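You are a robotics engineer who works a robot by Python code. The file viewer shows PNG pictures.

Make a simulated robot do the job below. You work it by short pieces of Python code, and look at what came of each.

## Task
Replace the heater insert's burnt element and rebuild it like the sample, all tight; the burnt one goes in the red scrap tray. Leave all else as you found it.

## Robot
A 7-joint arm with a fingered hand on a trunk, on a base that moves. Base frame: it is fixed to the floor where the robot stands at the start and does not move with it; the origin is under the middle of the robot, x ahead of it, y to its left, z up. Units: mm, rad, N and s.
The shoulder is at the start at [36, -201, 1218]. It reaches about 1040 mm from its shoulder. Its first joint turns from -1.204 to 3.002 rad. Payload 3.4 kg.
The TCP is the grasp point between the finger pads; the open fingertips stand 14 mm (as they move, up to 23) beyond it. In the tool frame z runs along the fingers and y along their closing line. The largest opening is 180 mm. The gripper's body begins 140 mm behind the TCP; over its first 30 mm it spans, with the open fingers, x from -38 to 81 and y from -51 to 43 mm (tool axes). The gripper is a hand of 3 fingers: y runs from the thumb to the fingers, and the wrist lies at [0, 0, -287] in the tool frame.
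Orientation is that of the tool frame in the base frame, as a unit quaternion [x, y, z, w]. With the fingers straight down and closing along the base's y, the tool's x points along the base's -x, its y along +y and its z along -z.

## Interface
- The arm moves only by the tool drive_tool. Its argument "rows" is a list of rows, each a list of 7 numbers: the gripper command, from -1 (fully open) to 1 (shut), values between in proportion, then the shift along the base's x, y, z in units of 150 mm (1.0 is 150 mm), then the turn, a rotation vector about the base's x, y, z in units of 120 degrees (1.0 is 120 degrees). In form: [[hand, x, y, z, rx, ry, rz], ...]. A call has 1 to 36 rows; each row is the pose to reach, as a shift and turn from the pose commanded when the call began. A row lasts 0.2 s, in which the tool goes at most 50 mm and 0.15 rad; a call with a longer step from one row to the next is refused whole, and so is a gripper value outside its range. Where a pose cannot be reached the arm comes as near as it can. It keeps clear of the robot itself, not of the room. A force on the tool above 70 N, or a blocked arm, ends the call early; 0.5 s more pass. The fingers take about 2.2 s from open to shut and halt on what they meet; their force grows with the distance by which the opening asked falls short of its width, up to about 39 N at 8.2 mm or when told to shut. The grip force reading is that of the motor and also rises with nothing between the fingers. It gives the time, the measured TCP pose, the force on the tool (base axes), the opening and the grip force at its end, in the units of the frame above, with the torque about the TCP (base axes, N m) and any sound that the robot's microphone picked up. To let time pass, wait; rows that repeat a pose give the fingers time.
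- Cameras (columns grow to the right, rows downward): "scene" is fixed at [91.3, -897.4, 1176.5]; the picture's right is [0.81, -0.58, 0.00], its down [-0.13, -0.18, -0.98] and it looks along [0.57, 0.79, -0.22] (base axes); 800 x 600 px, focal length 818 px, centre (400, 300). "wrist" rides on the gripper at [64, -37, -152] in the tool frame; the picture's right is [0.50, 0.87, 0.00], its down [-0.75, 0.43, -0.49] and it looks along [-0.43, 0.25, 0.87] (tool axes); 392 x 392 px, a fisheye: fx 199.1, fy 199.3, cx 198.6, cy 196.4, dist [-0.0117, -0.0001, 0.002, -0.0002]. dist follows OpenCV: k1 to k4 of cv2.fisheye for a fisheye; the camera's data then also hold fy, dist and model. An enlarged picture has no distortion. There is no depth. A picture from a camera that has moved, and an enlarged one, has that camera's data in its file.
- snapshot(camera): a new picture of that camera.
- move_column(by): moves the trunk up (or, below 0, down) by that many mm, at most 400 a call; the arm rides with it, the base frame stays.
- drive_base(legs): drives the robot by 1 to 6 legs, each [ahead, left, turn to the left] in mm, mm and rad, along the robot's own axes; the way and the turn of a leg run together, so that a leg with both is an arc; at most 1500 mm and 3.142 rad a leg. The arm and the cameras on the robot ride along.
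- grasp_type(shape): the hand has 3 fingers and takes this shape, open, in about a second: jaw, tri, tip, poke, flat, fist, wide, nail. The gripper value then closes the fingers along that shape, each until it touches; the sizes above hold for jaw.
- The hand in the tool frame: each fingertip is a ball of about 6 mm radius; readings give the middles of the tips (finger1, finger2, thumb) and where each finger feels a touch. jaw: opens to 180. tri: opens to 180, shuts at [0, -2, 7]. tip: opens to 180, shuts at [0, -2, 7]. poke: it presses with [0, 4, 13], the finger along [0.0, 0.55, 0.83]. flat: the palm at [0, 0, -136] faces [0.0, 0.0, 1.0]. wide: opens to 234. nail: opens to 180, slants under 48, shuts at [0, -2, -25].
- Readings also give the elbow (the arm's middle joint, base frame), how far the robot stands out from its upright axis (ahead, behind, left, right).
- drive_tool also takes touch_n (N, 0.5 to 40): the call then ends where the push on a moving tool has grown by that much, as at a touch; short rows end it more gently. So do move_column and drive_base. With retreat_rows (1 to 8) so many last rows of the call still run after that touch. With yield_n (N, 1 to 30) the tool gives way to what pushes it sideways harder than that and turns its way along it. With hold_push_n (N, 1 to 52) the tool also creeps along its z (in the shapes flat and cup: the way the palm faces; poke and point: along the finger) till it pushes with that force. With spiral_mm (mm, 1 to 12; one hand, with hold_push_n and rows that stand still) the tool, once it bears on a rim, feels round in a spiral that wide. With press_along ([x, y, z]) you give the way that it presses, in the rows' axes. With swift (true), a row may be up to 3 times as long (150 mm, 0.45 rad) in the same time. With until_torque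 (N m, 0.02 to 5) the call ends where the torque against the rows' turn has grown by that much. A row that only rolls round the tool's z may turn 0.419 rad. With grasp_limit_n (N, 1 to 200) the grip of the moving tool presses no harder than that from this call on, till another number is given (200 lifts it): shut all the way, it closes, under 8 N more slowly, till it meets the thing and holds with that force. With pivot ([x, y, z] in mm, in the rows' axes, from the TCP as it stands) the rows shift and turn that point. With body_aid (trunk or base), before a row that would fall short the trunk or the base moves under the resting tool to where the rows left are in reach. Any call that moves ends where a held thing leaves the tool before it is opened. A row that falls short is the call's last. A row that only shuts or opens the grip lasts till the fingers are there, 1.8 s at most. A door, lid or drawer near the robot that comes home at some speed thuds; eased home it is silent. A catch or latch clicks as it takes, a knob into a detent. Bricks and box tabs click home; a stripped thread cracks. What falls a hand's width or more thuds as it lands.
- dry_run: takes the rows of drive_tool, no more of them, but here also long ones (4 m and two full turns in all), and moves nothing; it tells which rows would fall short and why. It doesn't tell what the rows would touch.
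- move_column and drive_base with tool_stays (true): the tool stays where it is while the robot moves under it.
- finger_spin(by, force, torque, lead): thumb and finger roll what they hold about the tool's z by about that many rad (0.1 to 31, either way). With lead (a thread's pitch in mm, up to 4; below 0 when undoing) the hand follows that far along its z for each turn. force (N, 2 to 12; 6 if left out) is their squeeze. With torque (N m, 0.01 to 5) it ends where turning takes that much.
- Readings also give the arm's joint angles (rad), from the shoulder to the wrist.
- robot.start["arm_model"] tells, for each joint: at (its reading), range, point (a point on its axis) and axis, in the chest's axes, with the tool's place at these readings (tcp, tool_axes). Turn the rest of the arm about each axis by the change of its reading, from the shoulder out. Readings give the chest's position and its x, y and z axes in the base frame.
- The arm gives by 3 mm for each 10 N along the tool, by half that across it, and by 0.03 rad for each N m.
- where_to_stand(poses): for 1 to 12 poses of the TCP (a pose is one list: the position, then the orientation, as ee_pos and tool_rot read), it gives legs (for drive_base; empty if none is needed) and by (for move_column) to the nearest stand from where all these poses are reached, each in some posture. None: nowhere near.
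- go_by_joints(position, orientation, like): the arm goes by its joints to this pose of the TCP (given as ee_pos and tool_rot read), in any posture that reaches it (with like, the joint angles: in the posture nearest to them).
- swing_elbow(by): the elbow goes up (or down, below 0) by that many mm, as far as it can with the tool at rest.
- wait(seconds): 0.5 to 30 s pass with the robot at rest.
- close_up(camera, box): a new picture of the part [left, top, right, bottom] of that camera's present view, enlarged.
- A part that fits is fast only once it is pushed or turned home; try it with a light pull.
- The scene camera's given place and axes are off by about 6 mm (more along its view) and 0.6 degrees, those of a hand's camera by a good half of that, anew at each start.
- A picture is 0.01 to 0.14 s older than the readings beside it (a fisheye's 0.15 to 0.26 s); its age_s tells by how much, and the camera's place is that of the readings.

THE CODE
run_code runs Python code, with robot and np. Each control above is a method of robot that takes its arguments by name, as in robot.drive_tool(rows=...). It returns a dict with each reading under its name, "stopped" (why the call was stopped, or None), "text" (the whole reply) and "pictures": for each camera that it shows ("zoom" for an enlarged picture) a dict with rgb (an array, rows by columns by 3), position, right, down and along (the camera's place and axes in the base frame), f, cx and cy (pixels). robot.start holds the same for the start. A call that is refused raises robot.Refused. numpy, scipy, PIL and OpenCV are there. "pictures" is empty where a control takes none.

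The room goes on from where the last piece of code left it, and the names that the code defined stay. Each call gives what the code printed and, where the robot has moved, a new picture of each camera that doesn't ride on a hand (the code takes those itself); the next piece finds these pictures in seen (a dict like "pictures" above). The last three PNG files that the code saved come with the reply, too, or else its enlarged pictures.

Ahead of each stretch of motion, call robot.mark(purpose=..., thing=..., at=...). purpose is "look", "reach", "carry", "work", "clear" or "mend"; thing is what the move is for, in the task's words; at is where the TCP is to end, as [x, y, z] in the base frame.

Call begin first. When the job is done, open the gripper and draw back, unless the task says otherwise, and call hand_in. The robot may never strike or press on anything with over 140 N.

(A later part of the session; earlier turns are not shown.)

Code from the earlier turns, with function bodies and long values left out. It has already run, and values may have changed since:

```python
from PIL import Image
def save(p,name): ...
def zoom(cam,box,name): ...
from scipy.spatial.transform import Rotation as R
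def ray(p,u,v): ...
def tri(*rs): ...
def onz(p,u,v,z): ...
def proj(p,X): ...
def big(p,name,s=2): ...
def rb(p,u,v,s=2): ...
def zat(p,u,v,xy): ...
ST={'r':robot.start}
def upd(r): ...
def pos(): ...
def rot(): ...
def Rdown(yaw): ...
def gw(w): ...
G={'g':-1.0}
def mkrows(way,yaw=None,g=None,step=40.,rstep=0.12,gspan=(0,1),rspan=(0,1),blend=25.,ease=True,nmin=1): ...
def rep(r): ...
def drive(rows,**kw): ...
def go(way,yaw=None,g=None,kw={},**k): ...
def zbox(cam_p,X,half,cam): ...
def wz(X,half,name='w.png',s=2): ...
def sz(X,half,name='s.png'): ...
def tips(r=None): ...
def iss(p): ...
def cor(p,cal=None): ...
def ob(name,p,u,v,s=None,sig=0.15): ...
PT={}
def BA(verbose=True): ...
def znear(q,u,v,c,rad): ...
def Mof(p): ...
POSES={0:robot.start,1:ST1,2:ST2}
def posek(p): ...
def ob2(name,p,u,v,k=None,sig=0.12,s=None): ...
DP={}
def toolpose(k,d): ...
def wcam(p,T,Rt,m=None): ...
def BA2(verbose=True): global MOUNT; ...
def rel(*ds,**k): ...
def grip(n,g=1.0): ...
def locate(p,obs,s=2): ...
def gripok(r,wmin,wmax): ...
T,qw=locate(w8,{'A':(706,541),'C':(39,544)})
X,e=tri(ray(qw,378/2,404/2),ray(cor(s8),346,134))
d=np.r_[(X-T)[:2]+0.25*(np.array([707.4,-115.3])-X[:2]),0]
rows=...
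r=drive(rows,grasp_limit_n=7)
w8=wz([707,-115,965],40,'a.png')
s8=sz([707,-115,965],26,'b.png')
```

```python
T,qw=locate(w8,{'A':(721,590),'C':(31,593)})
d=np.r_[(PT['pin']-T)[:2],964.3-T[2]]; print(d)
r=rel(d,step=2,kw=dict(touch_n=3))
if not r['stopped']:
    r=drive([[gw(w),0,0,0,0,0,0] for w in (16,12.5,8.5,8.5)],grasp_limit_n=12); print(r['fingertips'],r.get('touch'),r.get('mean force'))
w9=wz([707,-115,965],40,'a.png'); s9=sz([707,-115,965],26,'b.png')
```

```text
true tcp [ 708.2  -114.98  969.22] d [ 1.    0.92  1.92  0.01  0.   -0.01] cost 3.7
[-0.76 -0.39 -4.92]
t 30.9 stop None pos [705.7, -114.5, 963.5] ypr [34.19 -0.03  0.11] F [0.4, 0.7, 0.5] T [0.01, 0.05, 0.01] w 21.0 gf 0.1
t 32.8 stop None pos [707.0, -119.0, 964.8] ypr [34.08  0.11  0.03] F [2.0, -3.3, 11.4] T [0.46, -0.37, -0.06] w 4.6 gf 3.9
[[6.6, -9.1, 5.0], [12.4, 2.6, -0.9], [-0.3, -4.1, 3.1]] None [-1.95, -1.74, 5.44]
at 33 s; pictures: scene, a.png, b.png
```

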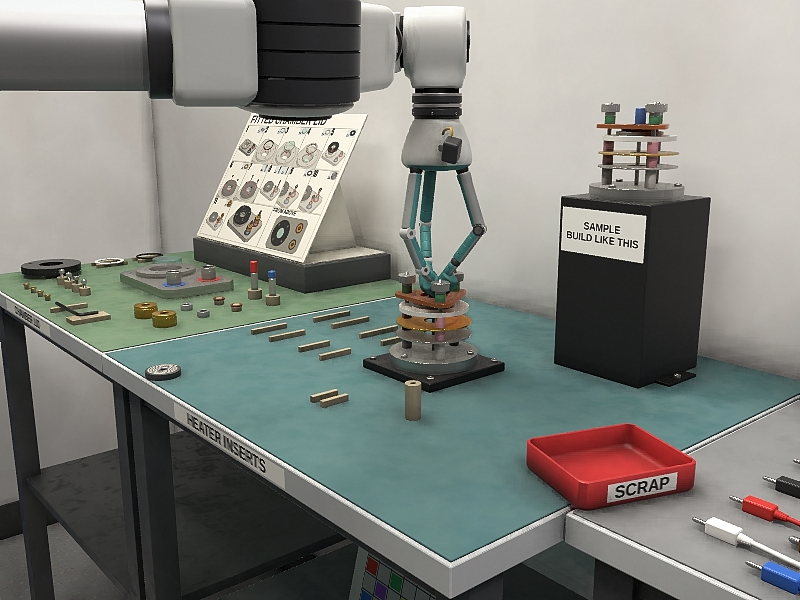

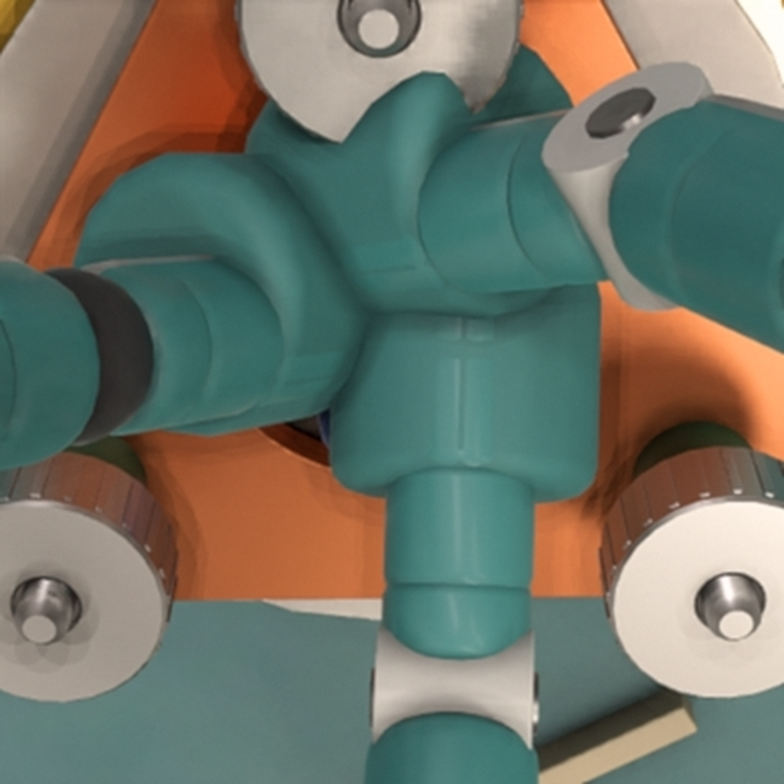

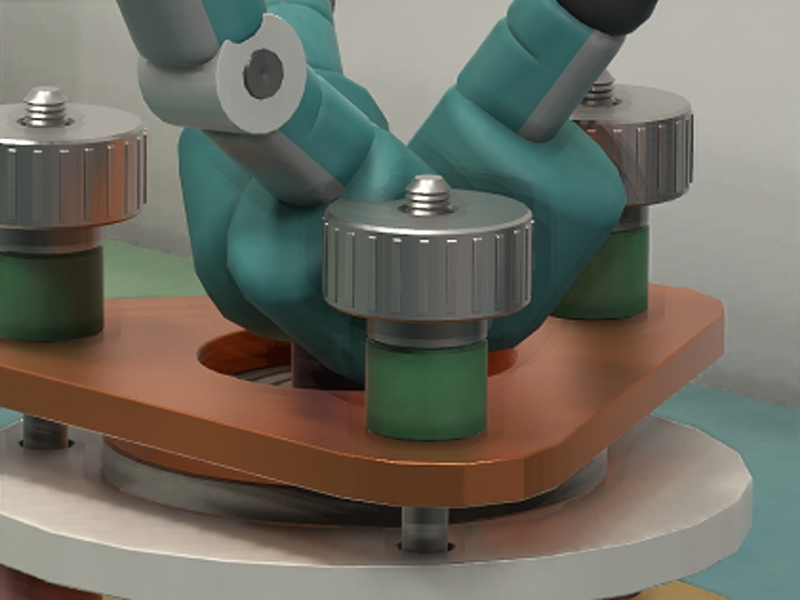

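```python
robot.mark(purpose='mend',thing='free the fingers from the blue centre pin',at=[707,-116,990])
rows=[[gw(24),0,0,3/150,0,0,0],[gw(24),0,0,6/150,0,0,0],[gw(24),0,0,9/150,0,0,0],[gw(24),0,0,14/150,0,0,0],[gw(24),0,0,21/150,0,0,0],[gw(24),0,0,27/150,0,0,0]]
r=drive(rows,grasp_limit_n=5); print(r['fingertips'],r.get('touch'))
w8=wz([707,-115,965],45,'a.png'); s8=sz([707,-115,965],33,'b.png')
```

```text
t 34.7 stop None pos [704.7, -115.9, 988.4] ypr [34.3  -0.11 -0.03] F [0.4, -0.4, 0.3] T [0.0, 0.03, -0.01] w 25.1 gf 0.0
[[16.1, 9.0, 7.1], [-16.6, 8.8, 6.5], [-0.3, -18.5, 7.5]] None
at 35 s; pictures: scene, a.png, b.png
```

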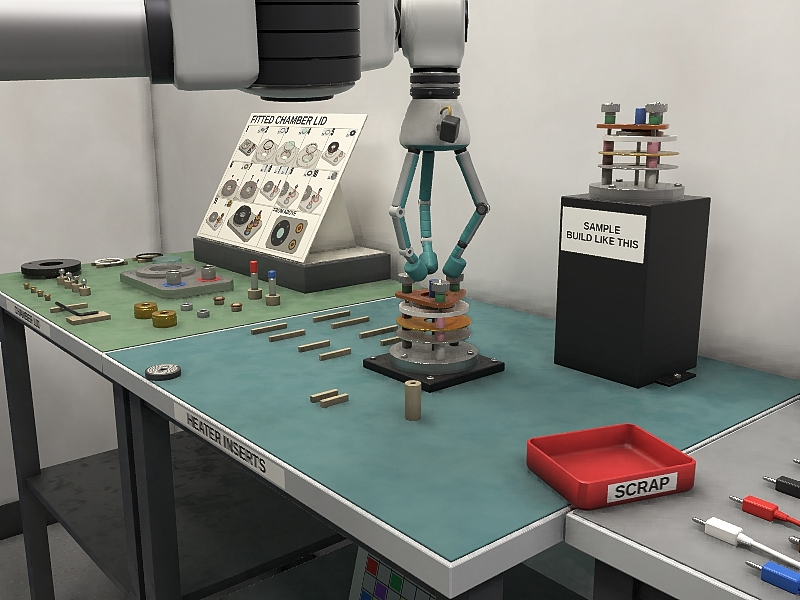

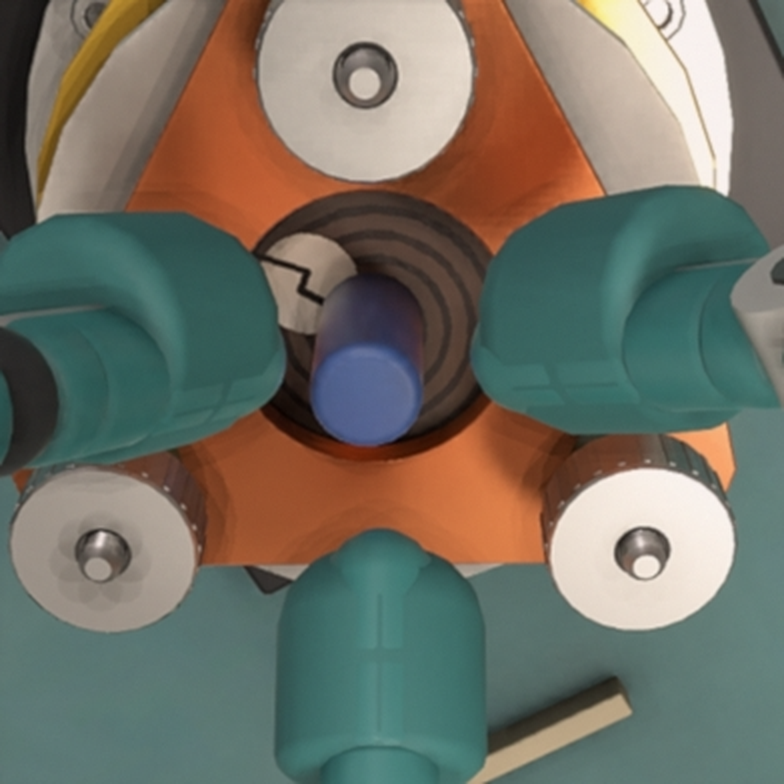

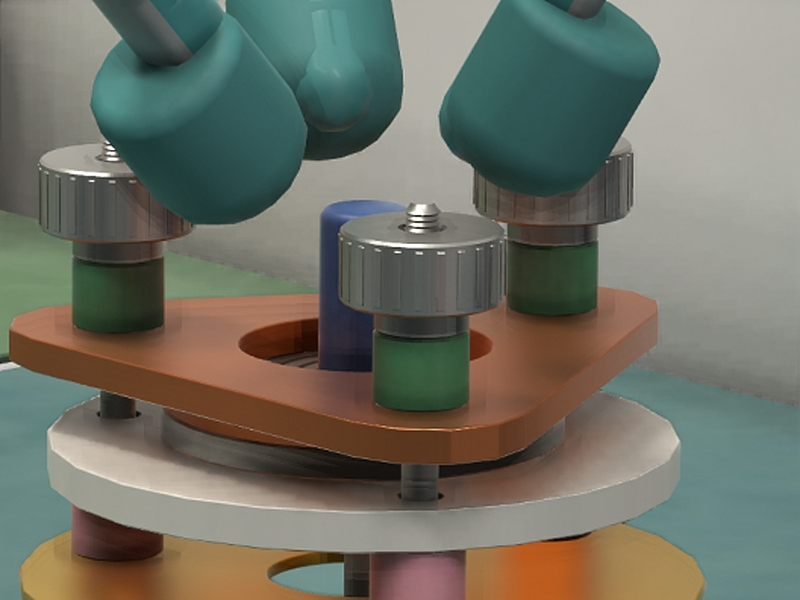

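```python
T,qw=locate(w8,{'A':(646,566),'B':(364,82),'C':(98,568)})
CMD={'p':0.5*(T+np.array([707.1,-115.5,990.8])),'R':rot()}
print(CMD['p'])
def mkrows(way,yaw=None,g=None,step=40.,rstep=0.12,gspan=(0,0.6),rspan=(0,1),blend=25.,ease=True,nmin=1):
    p0=CMD['p']; pts=[p0]+[np.array(w,float) for w in way]
    dense=[pts[0]]
    for i in range(1,len(pts)-1):
        a,b,c=pts[i-1],pts[i],pts[i+1]
        la,lc=np.linalg.norm(b-a),np.linalg.norm(c-b); d=min(blend,la/2,lc/2)
        if d<1e-6: continue
        s,e=b+(a-b)*d/la,b+(c-b)*d/lc
        for t in np.linspace(0,1,12): dense.append((1-t)**2*s+2*t*(1-t)*b+t*t*e)
    dense.append(pts[-1]); dense=np.array(dense)
    L=np.r_[0,np.cumsum(np.linalg.norm(np.diff(dense,axis=0),axis=1))]
    rv=np.zeros(3) if yaw is None else (Rdown(yaw)*CMD['R'].inv()).as_rotvec()
    k=1.3 if ease else 1.0
    n=int(max(nmin,np.ceil(k*L[-1]/step),np.ceil(k*np.linalg.norm(rv)/(rspan[1]-rspan[0])/rstep)))
    t=np.arange(1,n+1)/n
    if ease:
        tt=np.linspace(0,1,401); v=np.clip(np.minimum(tt,1-tt)/0.22,0,1); ss=np.cumsum(v); ss=(ss-ss[0])/(ss[-1]-ss[0]); s=np.interp(t,tt,ss)
    else: s=t
    g0=G['g']; g1=g0 if g is None else g
    rows=[]
    for si in s:
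        P=np.array([np.interp(si*L[-1],L,dense[:,j]) for j in range(3)])
        fg=np.clip((si-gspan[0])/(gspan[1]-gspan[0]),0,1); fr=np.clip((si-rspan[0])/(rspan[1]-rspan[0]),0,1)
        rows.append([float(g0+(g1-g0)*fg)]+[float(x) for x in (P-p0)/150]+[float(x) for x in rv*fr/np.radians(120)])
    return rows
def sync(): CMD['p']=pos(); CMD['R']=rot()
def drive(rows,**kw):
    rows=[[float(x) for x in w] for w in rows]
    r=upd(robot.drive_tool(rows=rows,**kw)); G['g']=rows[-1][0]; rep(r)
    if r['stopped'] or any(k in kw for k in ('hold_push_n','yield_n','spiral_mm')): sync()
    else:
        CMD['p']=CMD['p']+np.array(rows[-1][1:4])*150; CMD['R']=R.from_rotvec(np.array(rows[-1][4:7])*np.radians(120))*CMD['R']
    print('   cmd',CMD['p'],'meas-cmd',pos()-CMD['p'],'tips',r['fingertips'],r.get('touch'))
    return r
def rel(*ds,**k):
    p=CMD['p']; return go([p+np.array(d,float) for d in ds],**k)
def fix(T,w=0.8): CMD['p']=CMD['p']+w*(T-CMD['p'])
YN=-26.
A=PT['A']
robot.mark(purpose='reach',thing='first thumb nut',at=[A[0],A[1],975])
r=go([[705,-112,1003],[A[0],A[1],1003],[A[0],A[1],990]],YN,gw(34),step=20,blend=8,rspan=(0.1,0.9),rstep=0.14)
w8=wz([A[0],A[1],975],55,'a.png'); s8=sz([A[0],A[1],975],33,'b.png')
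```

```text
true tcp [ 706.87 -115.41  988.24] d [ 2.17  0.49 -0.16  0.    0.01 -0.05] cost 3.6
[ 706.98 -115.46  989.52]
t 37.6 stop None pos [687.1, -86.8, 989.7] ypr [-26.01   0.03   0.11] F [-0.8, 1.0, -0.5] T [-0.01, 0.0, -0.01] w 34.4 gf 0.1
   cmd [687.28 -85.58 990.  ] meas-cmd [-0.18 -1.22 -0.3 ] tips [[20.3, 11.1, 6.9], [-20.1, 12.2, 7.2], [0.5, -23.3, 6.6]] None
at 38 s; pictures: scene, a.png, b.png
```

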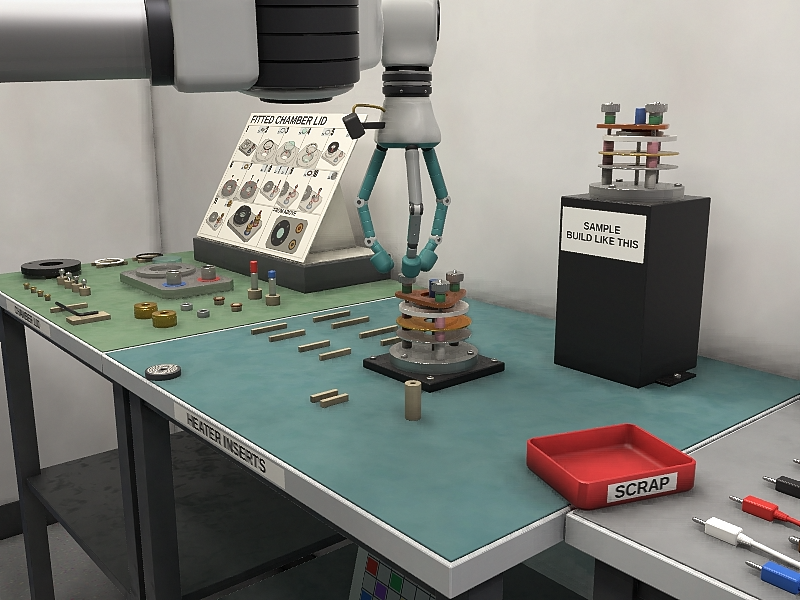

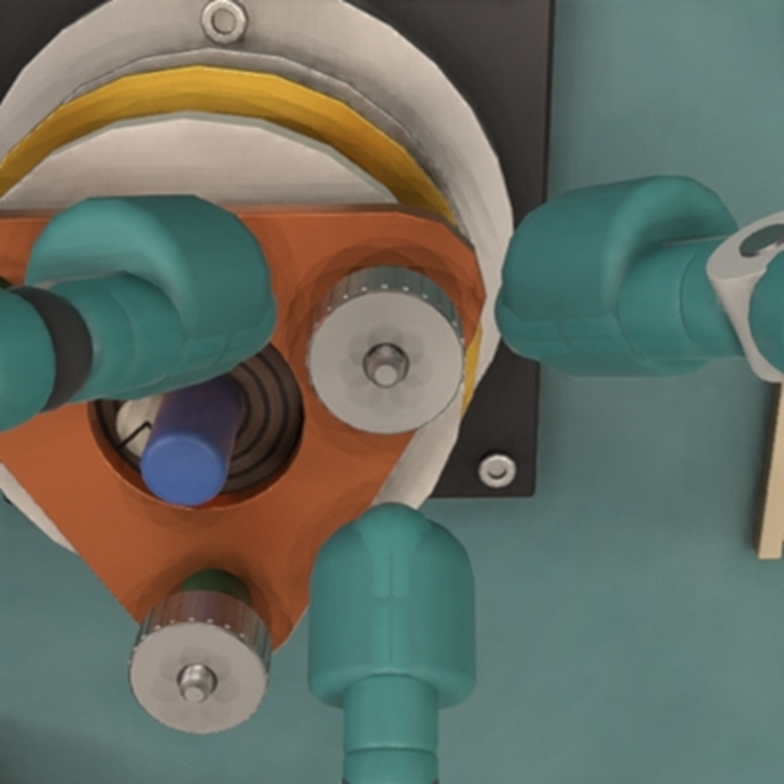

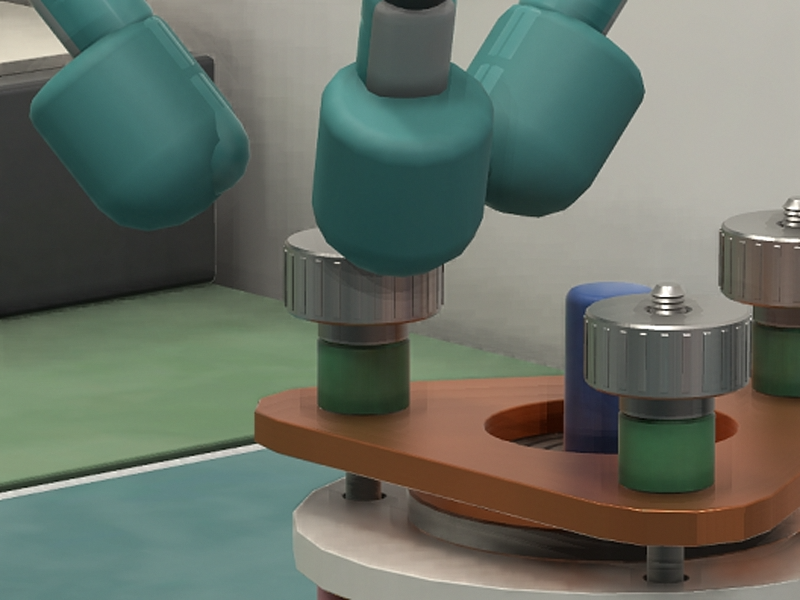

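```python
POSES[4]=ST['r']
for n,uv in (('A',(385,372)),('C',(195,690)),('pin',(184,467))): ob2(n,w8,*uv,4)
ob2((4,0),s8,250-45,150,sig=0.7); ob2((4,1),w8,390,503+46,4,0.4); ob2((4,0),w8,497+46,312,4,0.5); ob2((4,2),w8,276-46,315,4,0.5)
BA2(False); T=toolpose(4,DP[4])[0]; print(T,[PT[k] for k in ('A','B','C','pin')]); fix(T)
sp=sz(PT['B'],5,'c.png')
A=PT['A']
r=go([[A[0],A[1],974.5]],step=8)
robot.mark(purpose='work',thing='undo the first thumb nut',at=[A[0],A[1],985])
def spin(by,lead,force=6,torque=None):
    kw=dict(by=by,lead=lead,force=force)
    if torque: kw['torque']=torque
    p0=pos(); r=upd(robot.finger_spin(**kw)); rep(r); print({k:v for k,v in r.items() if k not in ('text','pictures','t','ee_pos','tool_rot','force','wrist_torque','width','gripper_force','shape','joint angles','elbow','chest position','chest axes','stands out','robot x, y, heading','trunk travel left (down, up)')}); return r
r=spin(-12.6,-0.8,force=7); print(r['text'])
w9=wz([A[0],A[1],975],40,'a.png'); s9=sz([A[0],A[1],975],33,'b.png')
```

```text
cost 35.92158390993244 186 [ 4.85 -0.52 -8.8  -0.6   0.02 -0.08] [ 0.03  3.62  0.87  0.01 -0.3  -0.02] [2.15 1.64 2.24 0.09 0.12 0.07 0.43 0.37 0.61 0.13 0.1  0.12]
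{0: array([-0.16,  0.35, -0.6 ,  0.06, -0.06,  0.  ]), 1: array([ 0.35, -0.52,  0.22, -0.11,  0.03, -0.  ]), 2: array([-0.24, -0.41, -1.01,  0.01,  0.01, -0.01]), 3: array([-0.17,  0.18, -0.2 , -0.  , -0.  ,  0.03]), 4: array([ 0.11,  0.57,  1.55, -0.04, -0.03, -0.06])}
[687.21 -86.23 991.25] [array([687.15, -86.15, 976.34]), array([ 691.99, -148.18,  976.27]), array([ 743.31, -112.93,  976.35]), array([ 707.54, -115.52,  968.95])]
t 38.7 stop None pos [686.9, -85.3, 974.4] ypr [-26.01   0.03   0.11] F [0.2, 0.2, 0.0] T [-0.01, -0.04, 0.01] w 34.4 gf 0.0
   cmd [687.15 -86.15 974.5 ] meas-cmd [-0.25  0.85 -0.1 ] tips [[20.3, 11.1, 6.9], [-20.1, 12.2, 7.2], [0.5, -23.3, 6.6]] None
t 86.2 stop the grip shut on nothing pos [687.0, -83.8, 987.9] ypr [-32.27   0.28   0.16] F [-0.8, -1.2, 3.2] T [-0.01, -0.01, -0.02] w 0.0 gf 4.5
{'stopped': 'the grip shut on nothing', 'mean force': [0.44, -0.25, 1.35], 'fingertips': [[3.7, 1.8, 8.2], [-4.7, 2.9, 6.8], [0.8, -3.8, 7.3]], 'fingers rolled': -5.742, 'strokes': 6}
t: 86.2
ee_pos: [687.0, -83.8, 987.9]
tool_rot: [0.278, 0.961, 0.002, -0.002]
force: [-0.8, -1.2, 3.2]
mean force: [0.44, -0.25, 1.35]
wrist_torque: [-0.01, -0.01, -0.02]
width: 0.0
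gripper_force: 4.5
shape: tip
fingertips: [[3.7, 1.8, 8.2], [-4.7, 2.9, 6.8], [0.8, -3.8, 7.3]]
joint angles: [1.421, 0.321, -1.103, 1.353, 1.285, -1.913, -0.068]
elbow: [405.2, -291.7, 1167.1]
trunk travel left (down, up): [-333.0, 210.0]
robot x, y, heading: [0.9, 1.2, -0.0]
stands out: [747.0, 256.0, 239.0, 384.0]
chest position: [18.9, -3.0, 1227.1]
chest axes: [[0.9987, 0.0001, -0.0503], [0.0, 1.0, 0.003], [0.0503, -0.003, 0.9987]]
fingers rolled: -5.742
strokes: 6
stopped: the grip shut on nothing
at 86 s; pictures: scene, c.png, a.png, b.png
```

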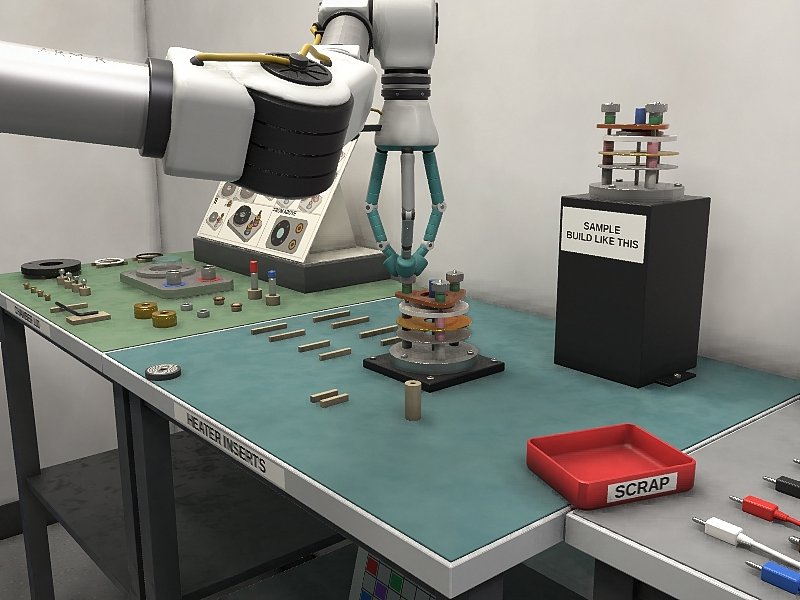

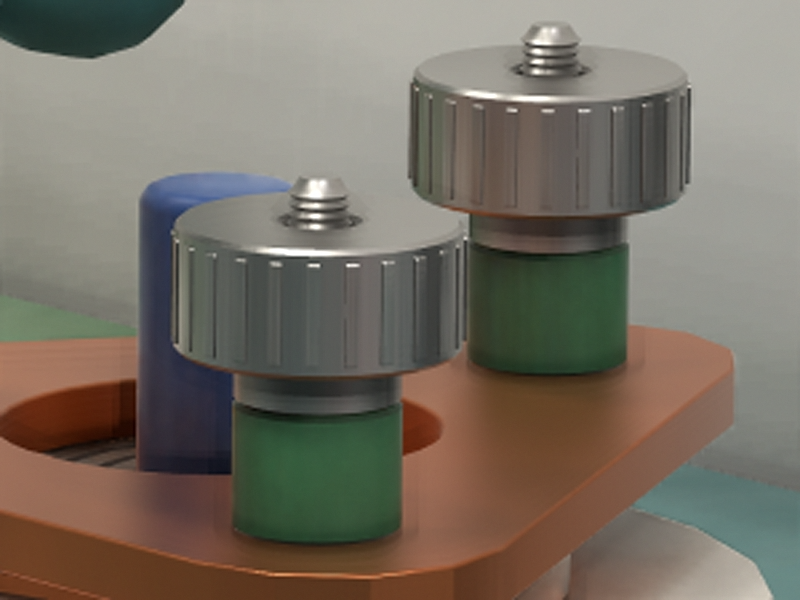

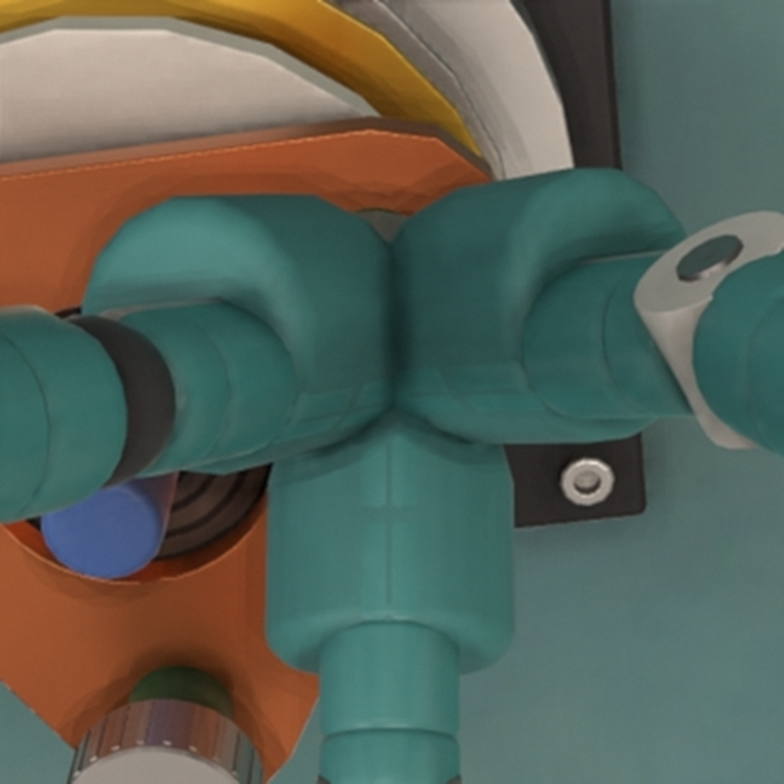

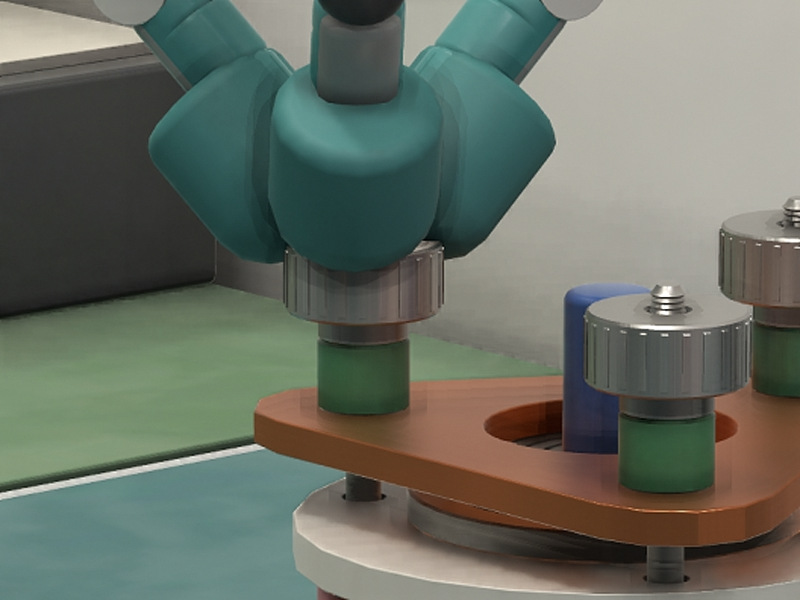

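```python
a=s8['rgb'][270:430,270:470]; b=s9['rgb'][270:430,270:470]
im=np.hstack([a,b]); Image.fromarray(im).resize((1200,480),Image.LANCZOS).save('a.png')
for p in (s8,s9):
    g=p['rgb'].astype(float).mean(2)
    print(np.round(g[300:326,290:312].mean(1)))
    print(np.round(g[316:356,345:385].mean(1)))
```

```text
[ 86.  86.  86.  86.  86.  86.  87.  87.  87.  86.  87.  89.  88.  88.  89.  91.  93.  94.  94.  95.  98. 107. 111. 109. 110. 111.]
[80. 80. 78. 78. 80. 82. 79. 71. 57. 48. 47. 47. 48. 48. 48. 48. 48. 48. 48. 47. 48. 48. 48. 47. 48. 50. 61. 64. 52. 35. 23. 24. 27. 33. 41. 44. 42. 42. 42.
 43.]
[ 84.  85.  85.  85.  84.  85.  85.  86.  86.  86.  86.  86.  88.  86.  86.  88.  92.  93.  93.  95.  99. 107. 111. 110. 110. 111.]
[85. 84. 83. 83. 85. 87. 84. 74. 61. 50. 47. 47. 47. 48. 47. 47. 47. 47. 47. 47. 48. 48. 48. 47. 48. 51. 62. 64. 52. 40. 35. 39. 43. 48. 54. 55. 54. 54. 55.
 56.]
at 86 s; pictures: a.png
```

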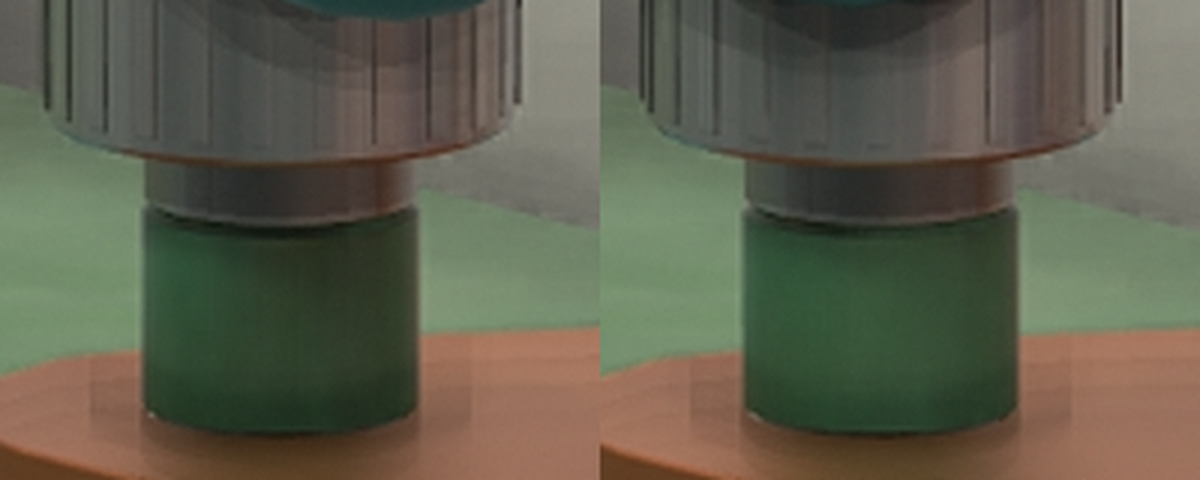

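```python
sync(); G['g']=1.0
robot.mark(purpose='mend',thing='first thumb nut: grip its head again',at=[A[0],A[1],974])
r=go([[A[0],A[1]+0.5,991],[A[0],A[1],988]],-32,gw(34),step=3,gspan=(0,0.3),nmin=3)
r=go([[A[0],A[1],973.8]],step=8)
w9=wz([A[0],A[1],970],55,'a.png'); s9=sz([A[0],A[1],970],33,'b.png')
```

```text
t 87.3 stop None pos [687.3, -84.2, 987.1] ypr [-31.94  -0.22   0.06] F [0.5, -0.7, -0.8] T [-0.02, -0.02, -0.04] w 34.1 gf 0.0
   cmd [687.15 -86.15 988.  ] meas-cmd [ 0.15  1.95 -0.9 ] tips [[19.8, 11.0, 6.8], [-20.2, 11.8, 7.4], [0.4, -23.1, 6.0]] None
t 88.3 stop None pos [687.0, -84.3, 972.9] ypr [-31.94  -0.22   0.06] F [0.3, 0.0, -0.7] T [-0.02, -0.01, 0.02] w 34.1 gf 0.0
   cmd [687.15 -86.15 973.8 ] meas-cmd [-0.15  1.85 -0.9 ] tips [[20.2, 12.1, 6.9], [-20.2, 11.8, 7.4], [0.4, -23.1, 6.0]] None
at 88 s; pictures: scene, a.png, b.png
```

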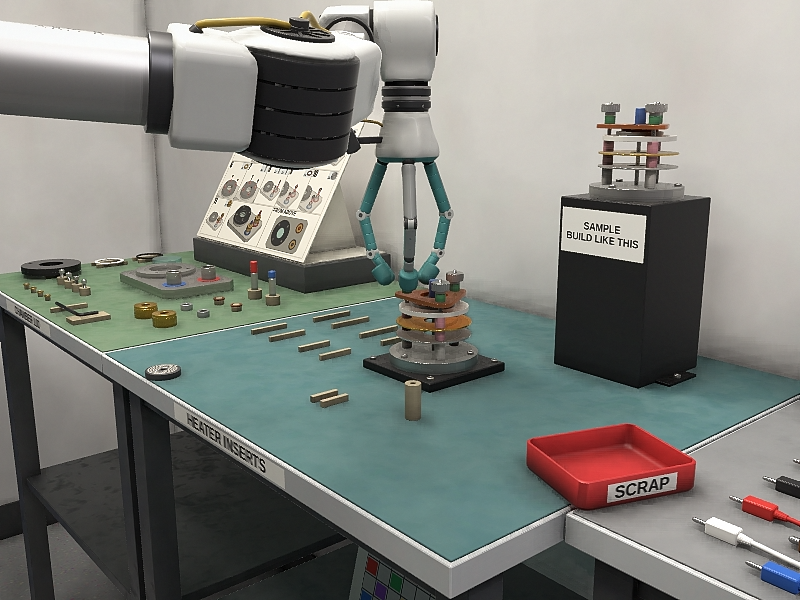

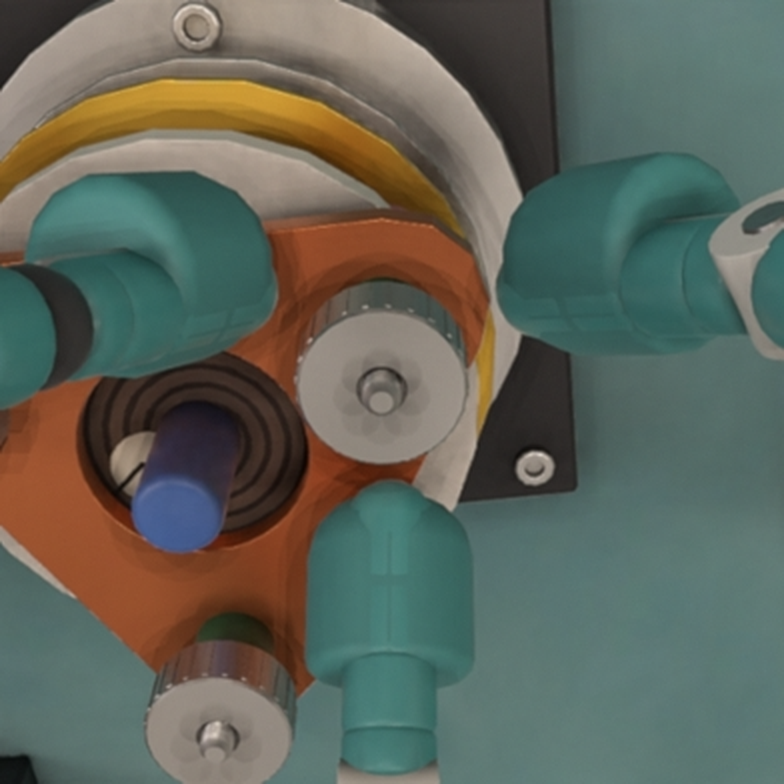

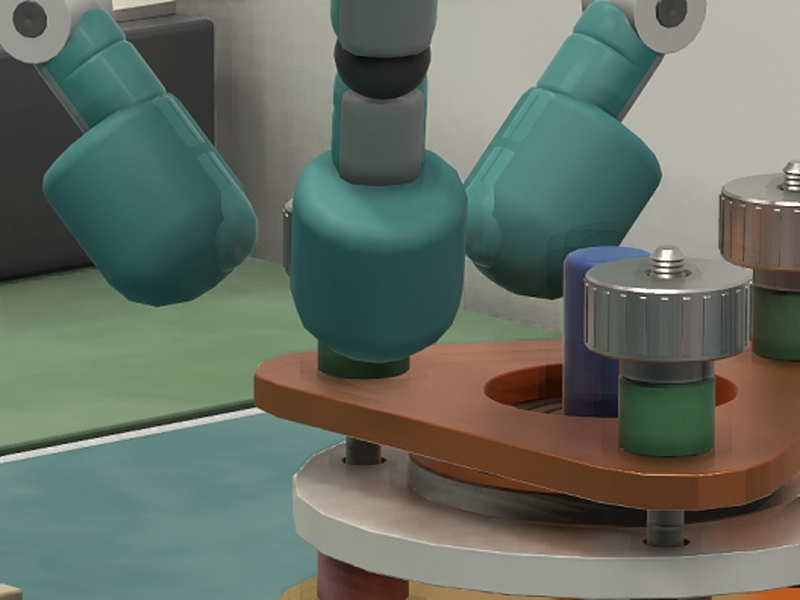

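```python
T,qw=locate(w9,{'A':(381,399),'C':(215,750)}); fix(T)
d=np.array([A[0],A[1],974.5])-CMD['p']; print(d)
robot.mark(purpose='work',thing='break the first thumb nut loose',at=[A[0],A[1],974])
r=drive([[gw(30),*(d/150),0,0,0],[1,*(d/150),0,0,0]],grasp_limit_n=7)
def w(s=0.5):
    r=upd(robot.wait(seconds=s)); rep(r); print('   ',r['fingertips'],r.get('touch'),r['mean force']); return r
w();w()
w9=wz([A[0],A[1],970],30,'a.png'); s9=sz([A[0],A[1],970],33,'b.png')
```

```text
true tcp [687.97 -85.75 974.34] d [ 0.97 -1.45  1.44 -0.01 -0.02  0.  ] cost 3.4
[-0.65 -0.32  0.27]
t 89.8 stop None pos [686.5, -84.5, 972.4] ypr [-31.94  -0.22   0.06] F [-0.2, -0.3, -0.3] T [0.02, -0.01, -0.02] w 19.7 gf 4.5
   cmd [687.15 -86.15 974.5 ] meas-cmd [-0.65  1.65 -2.1 ] tips [[11.9, 7.3, 6.7], [-13.9, 7.1, 7.3], [1.0, -14.8, 6.6]] [[8.2, 5.0, 7.3], [-9.0, 6.5, 7.0], [0.7, -10.8, 6.8]]
t 90.3 stop None pos [686.5, -84.5, 972.6] ypr [-31.94  -0.22   0.06] F [0.0, -1.1, 0.7] T [0.03, -0.02, 0.02] w 19.3 gf 4.7
    [[11.9, 7.3, 6.7], [-13.9, 7.1, 7.3], [1.0, -14.8, 6.6]] [[7.2, 4.8, 7.0], [-9.0, 6.1, 7.2], [0.1, -11.7, 7.7]] [0.33, -0.71, 0.06]
t 90.8 stop None pos [686.5, -84.5, 972.6] ypr [-31.94  -0.22   0.06] F [0.3, -1.0, 1.0] T [0.02, 0.01, 0.0] w 19.3 gf 4.9
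    [[11.9, 7.3, 6.7], [-13.9, 7.1, 7.3], [1.0, -14.8, 6.6]] [[8.1, 5.4, 7.4], [-8.9, 5.7, 6.6], [-0.9, -10.6, 7.5]] [0.1, -0.63, -0.21]
at 91 s; pictures: scene, a.png, b.png
```

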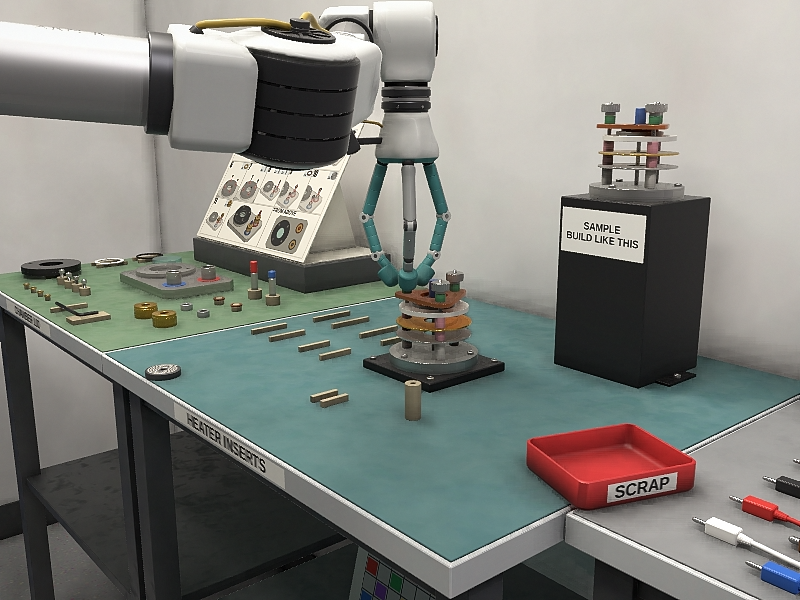

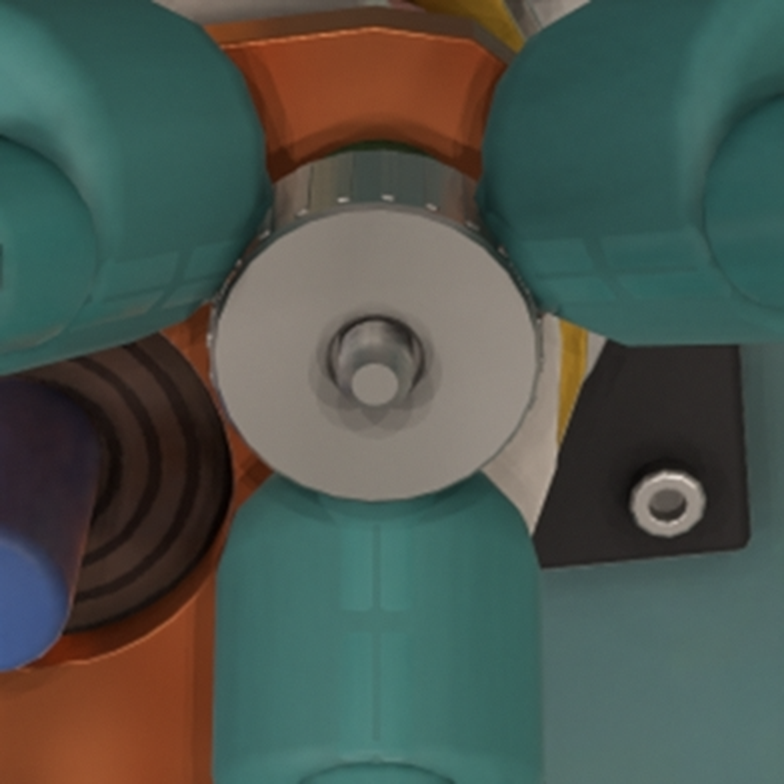

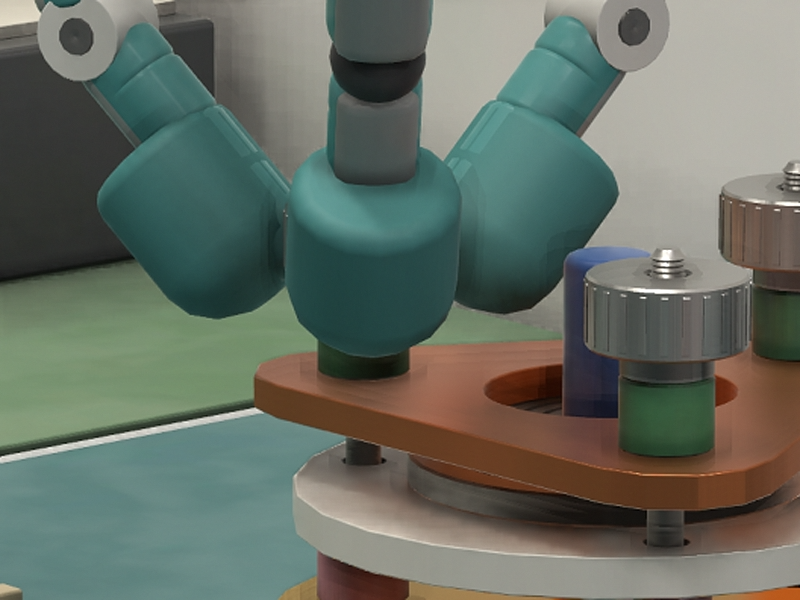

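```python
def turn(deg,dz=0,g=None,rs=0.3,**kw):
    n=max(1,int(np.ceil(abs(np.radians(deg))/rs))); g=G['g'] if g is None else g
    rows=[[g,0,0,dz*i/n/150,0,0,deg*i/n/120] for i in range(1,n+1)]
    return drive(rows,**kw)
r=drive([[1,0,0,0,0,0,0]],grasp_limit_n=12)
for i in range(4):
    r=turn(10,rs=0.1)
    if r['stopped'] or r['width']<15: break
w10=wz([A[0],A[1],970],30,'a.png'); s10=sz([A[0],A[1],970],33,'b.png')
```

```text
t 91.6 stop None pos [686.5, -85.3, 973.2] ypr [-31.94  -0.22   0.06] F [0.3, -1.2, 0.8] T [0.0, 0.0, -0.01] w 20.1 gf 8.3
   cmd [687.15 -86.15 974.5 ] meas-cmd [-0.65  0.85 -1.3 ] tips [[11.9, 7.3, 6.7], [-13.9, 7.1, 7.3], [-0.1, -14.3, 6.2]] [[9.4, 5.3, 6.5], [-8.1, 6.2, 7.0], [0.7, -10.8, 5.8]]
t 93.4 stop None pos [686.4, -85.3, 973.7] ypr [-22.37   0.02   0.11] F [1.0, -0.6, -2.2] T [-0.03, -0.05, -0.06] w 20.0 gf 11.6
   cmd [687.15 -86.15 974.5 ] meas-cmd [-0.75  0.85 -0.8 ] tips [[11.9, 6.8, 5.5], [-13.0, 6.1, 6.2], [-0.2, -14.1, 6.6]] [[9.0, 5.1, 6.4], [-10.2, 5.0, 6.2], [1.0, -10.3, 5.5]]
t 94.4 stop None pos [685.2, -83.7, 973.4] ypr [-12.05  -0.31   0.38] F [-0.3, 2.7, -1.0] T [0.03, 0.01, -0.14] w 20.0 gf 12.1
   cmd [687.15 -86.15 974.5 ] meas-cmd [-1.95  2.45 -1.1 ] tips [[10.1, 7.2, 5.8], [-10.3, 10.5, 5.6], [-0.2, -15.2, 5.4]] [[6.6, 4.2, 6.4], [-7.9, 6.9, 6.0], [0.2, -10.8, 5.8]]
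t 95.5 stop None pos [685.0, -82.8, 972.9] ypr [-2.06 -0.34  0.12] F [-0.4, 4.2, -0.6] T [0.05, -0.03, -0.19] w 20.1 gf 12.2
   cmd [687.15 -86.15 974.5 ] meas-cmd [-2.15  3.35 -1.6 ] tips [[8.2, 8.2, 6.0], [-12.9, 7.0, 5.9], [-0.2, -15.2, 5.4]] [[5.9, 5.3, 5.6], [-9.6, 5.3, 5.7], [-1.1, -12.7, 5.9]]
t 96.6 stop None pos [685.6, -87.0, 975.5] ypr [ 7.68 -0.12  0.11] F [2.8, -2.4, 0.5] T [0.04, 0.0, -0.02] w 17.4 gf 11.7
   cmd [687.15 -86.15 974.5 ] meas-cmd [-1.55 -0.85  1.  ] tips [[8.3, -9.1, 2.4], [-11.2, 7.1, 5.8], [-0.5, -10.5, 5.0]] [None, [-10.2, 6.8, 5.4], [1.1, -8.8, 4.4]]
at 97 s; pictures: scene, a.png, b.png
```

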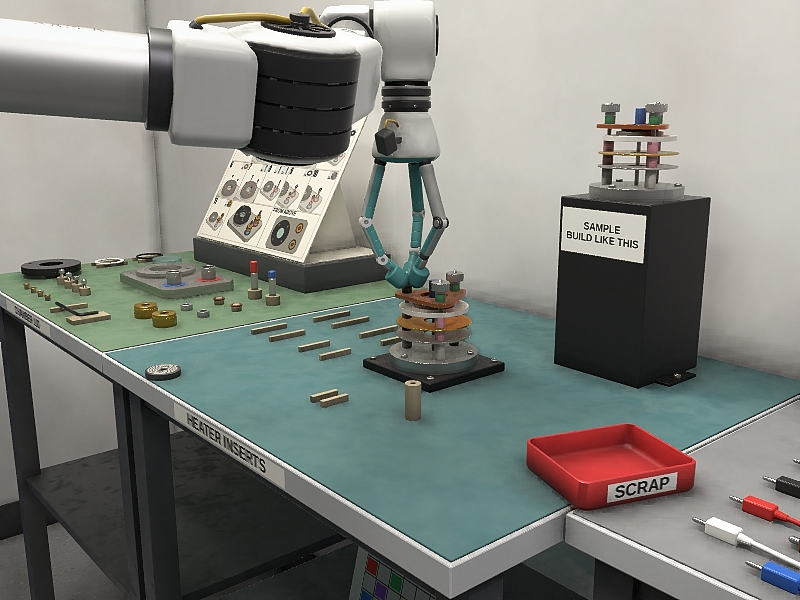

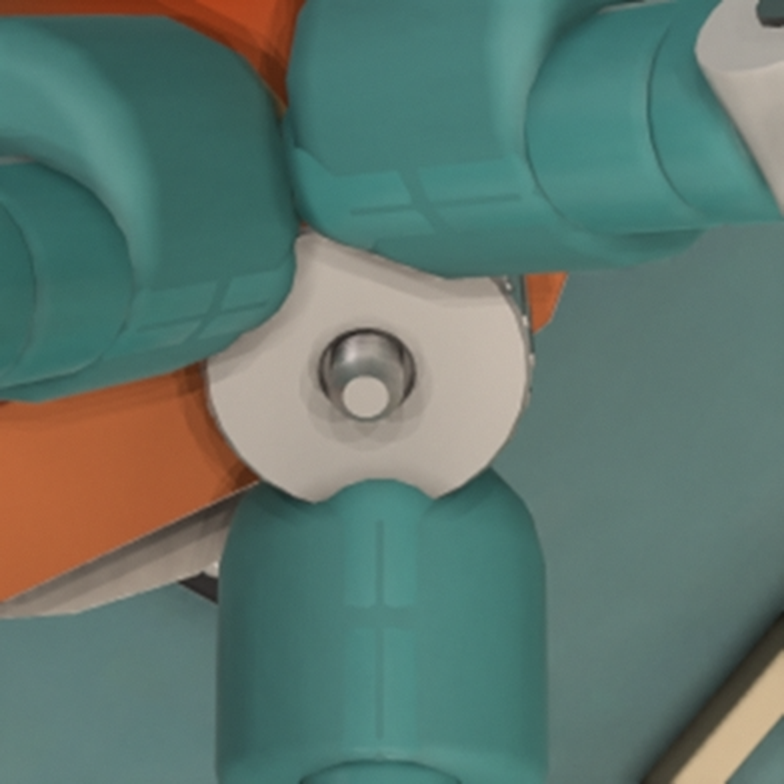

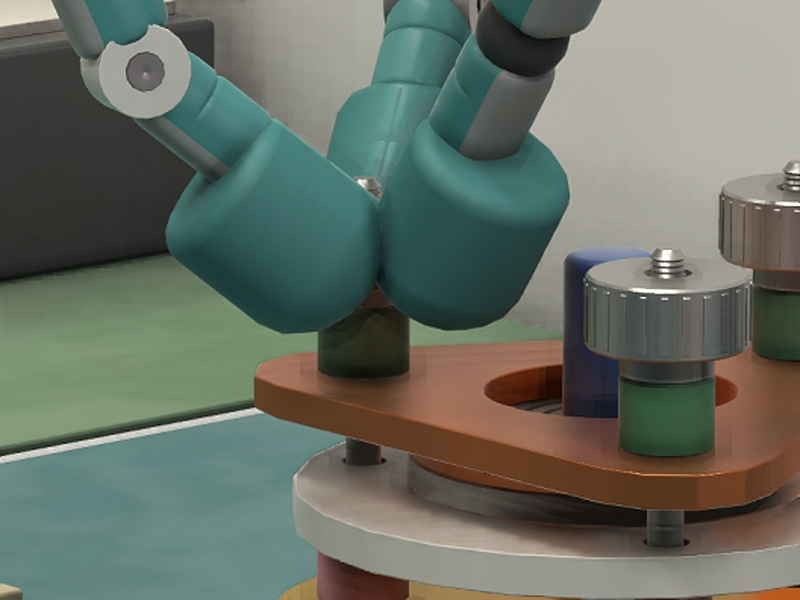

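```python
r=w()
w10=wz([A[0],A[1],970],30,'a.png'); s10=sz([A[0],A[1],970],33,'b.png')
```

```text
t 97.1 stop None pos [685.8, -89.1, 975.2] ypr [ 7.8  -0.24  0.1 ] F [0.1, -4.2, -0.3] T [-0.02, 0.01, -0.05] w 16.1 gf 12.0
    [[7.0, -7.8, 2.4], [-11.2, 7.1, 5.8], [0.4, -8.2, 4.5]] [[4.2, -6.1, 6.1], [-10.5, 7.2, 6.1], [0.7, -7.7, 4.0]] [0.68, -3.77, 0.14]
at 97 s; pictures: scene, a.png, b.png
```

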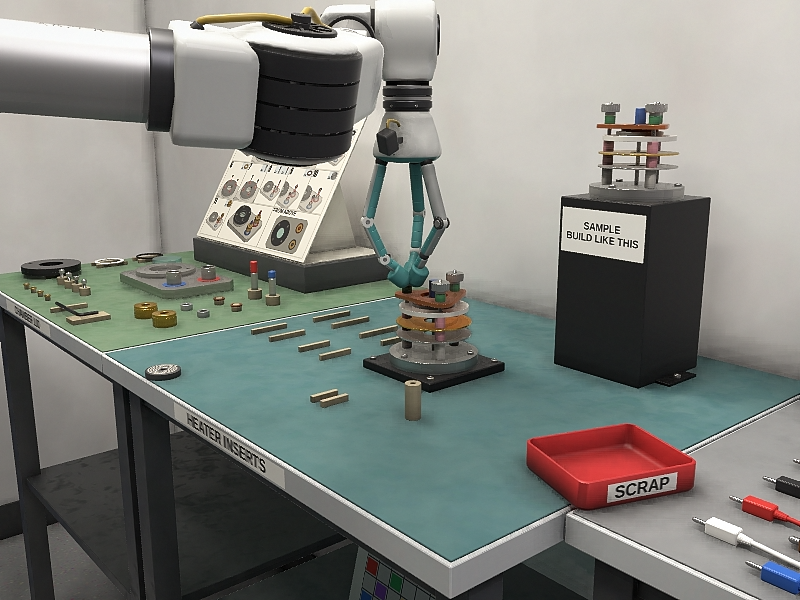

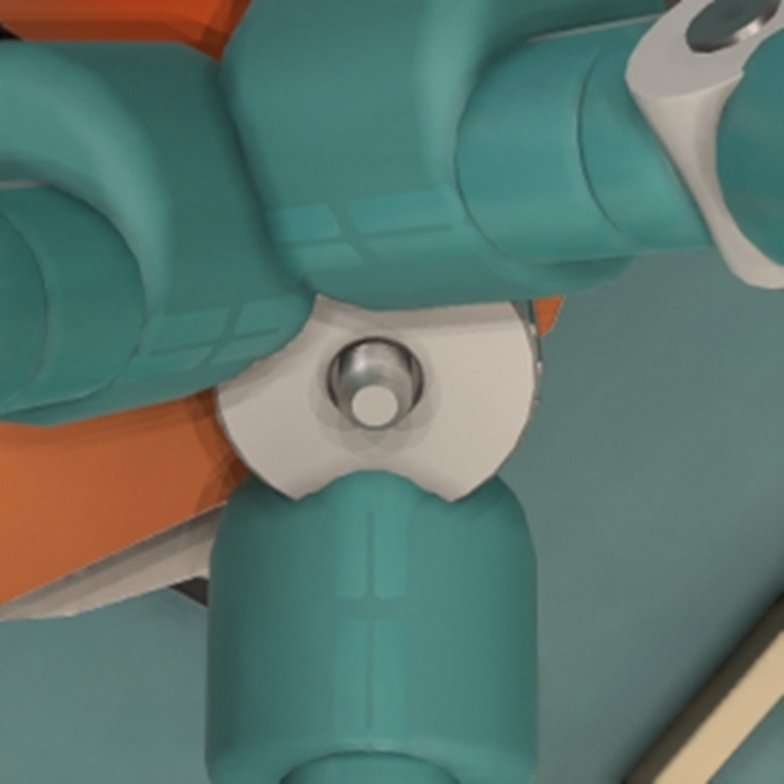

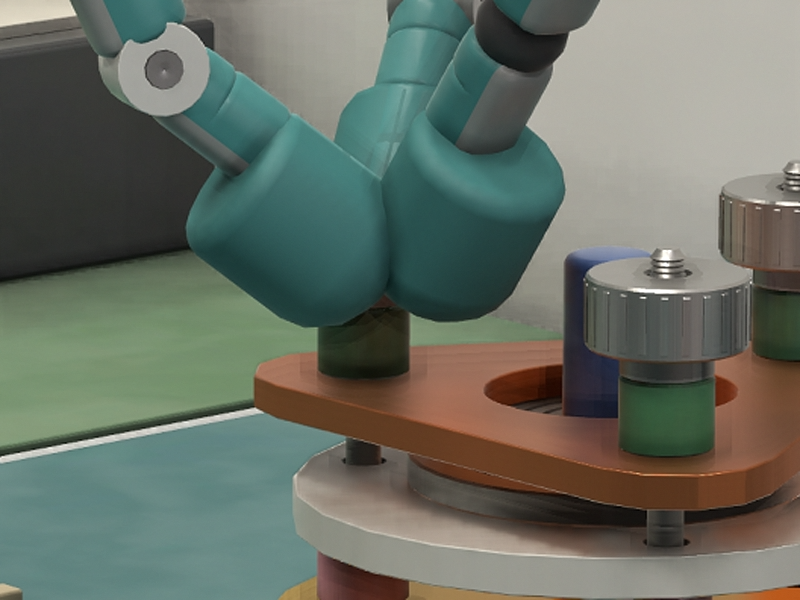

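```python
r=drive([[gw(29),0,0,0,0,0,0]],grasp_limit_n=5)
print(robot.dry_run(rows=[[gw(29),0,0,0,0,0,-i*20/120] for i in range(1,10)])['text'])
w10=wz([A[0],A[1],970],55,'a.png'); s10=sz([A[0],A[1],970],33,'b.png')
```

```text
t 100.1 stop None pos [686.7, -86.9, 972.8] ypr [ 7.91 -0.13  0.22] F [0.1, -0.5, 0.7] T [0.02, -0.03, 0.02] w 28.4 gf 0.0
   cmd [687.15 -86.15 974.5 ] meas-cmd [-0.45 -0.75 -1.7 ] tips [[18.0, 10.1, 7.5], [-17.8, 11.2, 8.2], [0.2, -21.5, 6.9]] None
every row is in reach
fingertips at the last pose, as now bent (base frame): [[705.0, -93.0, 966.0], [669.0, -99.0, 966.0], [683.0, -65.0, 967.0]]
at 100 s; pictures: scene, a.png, b.png
```

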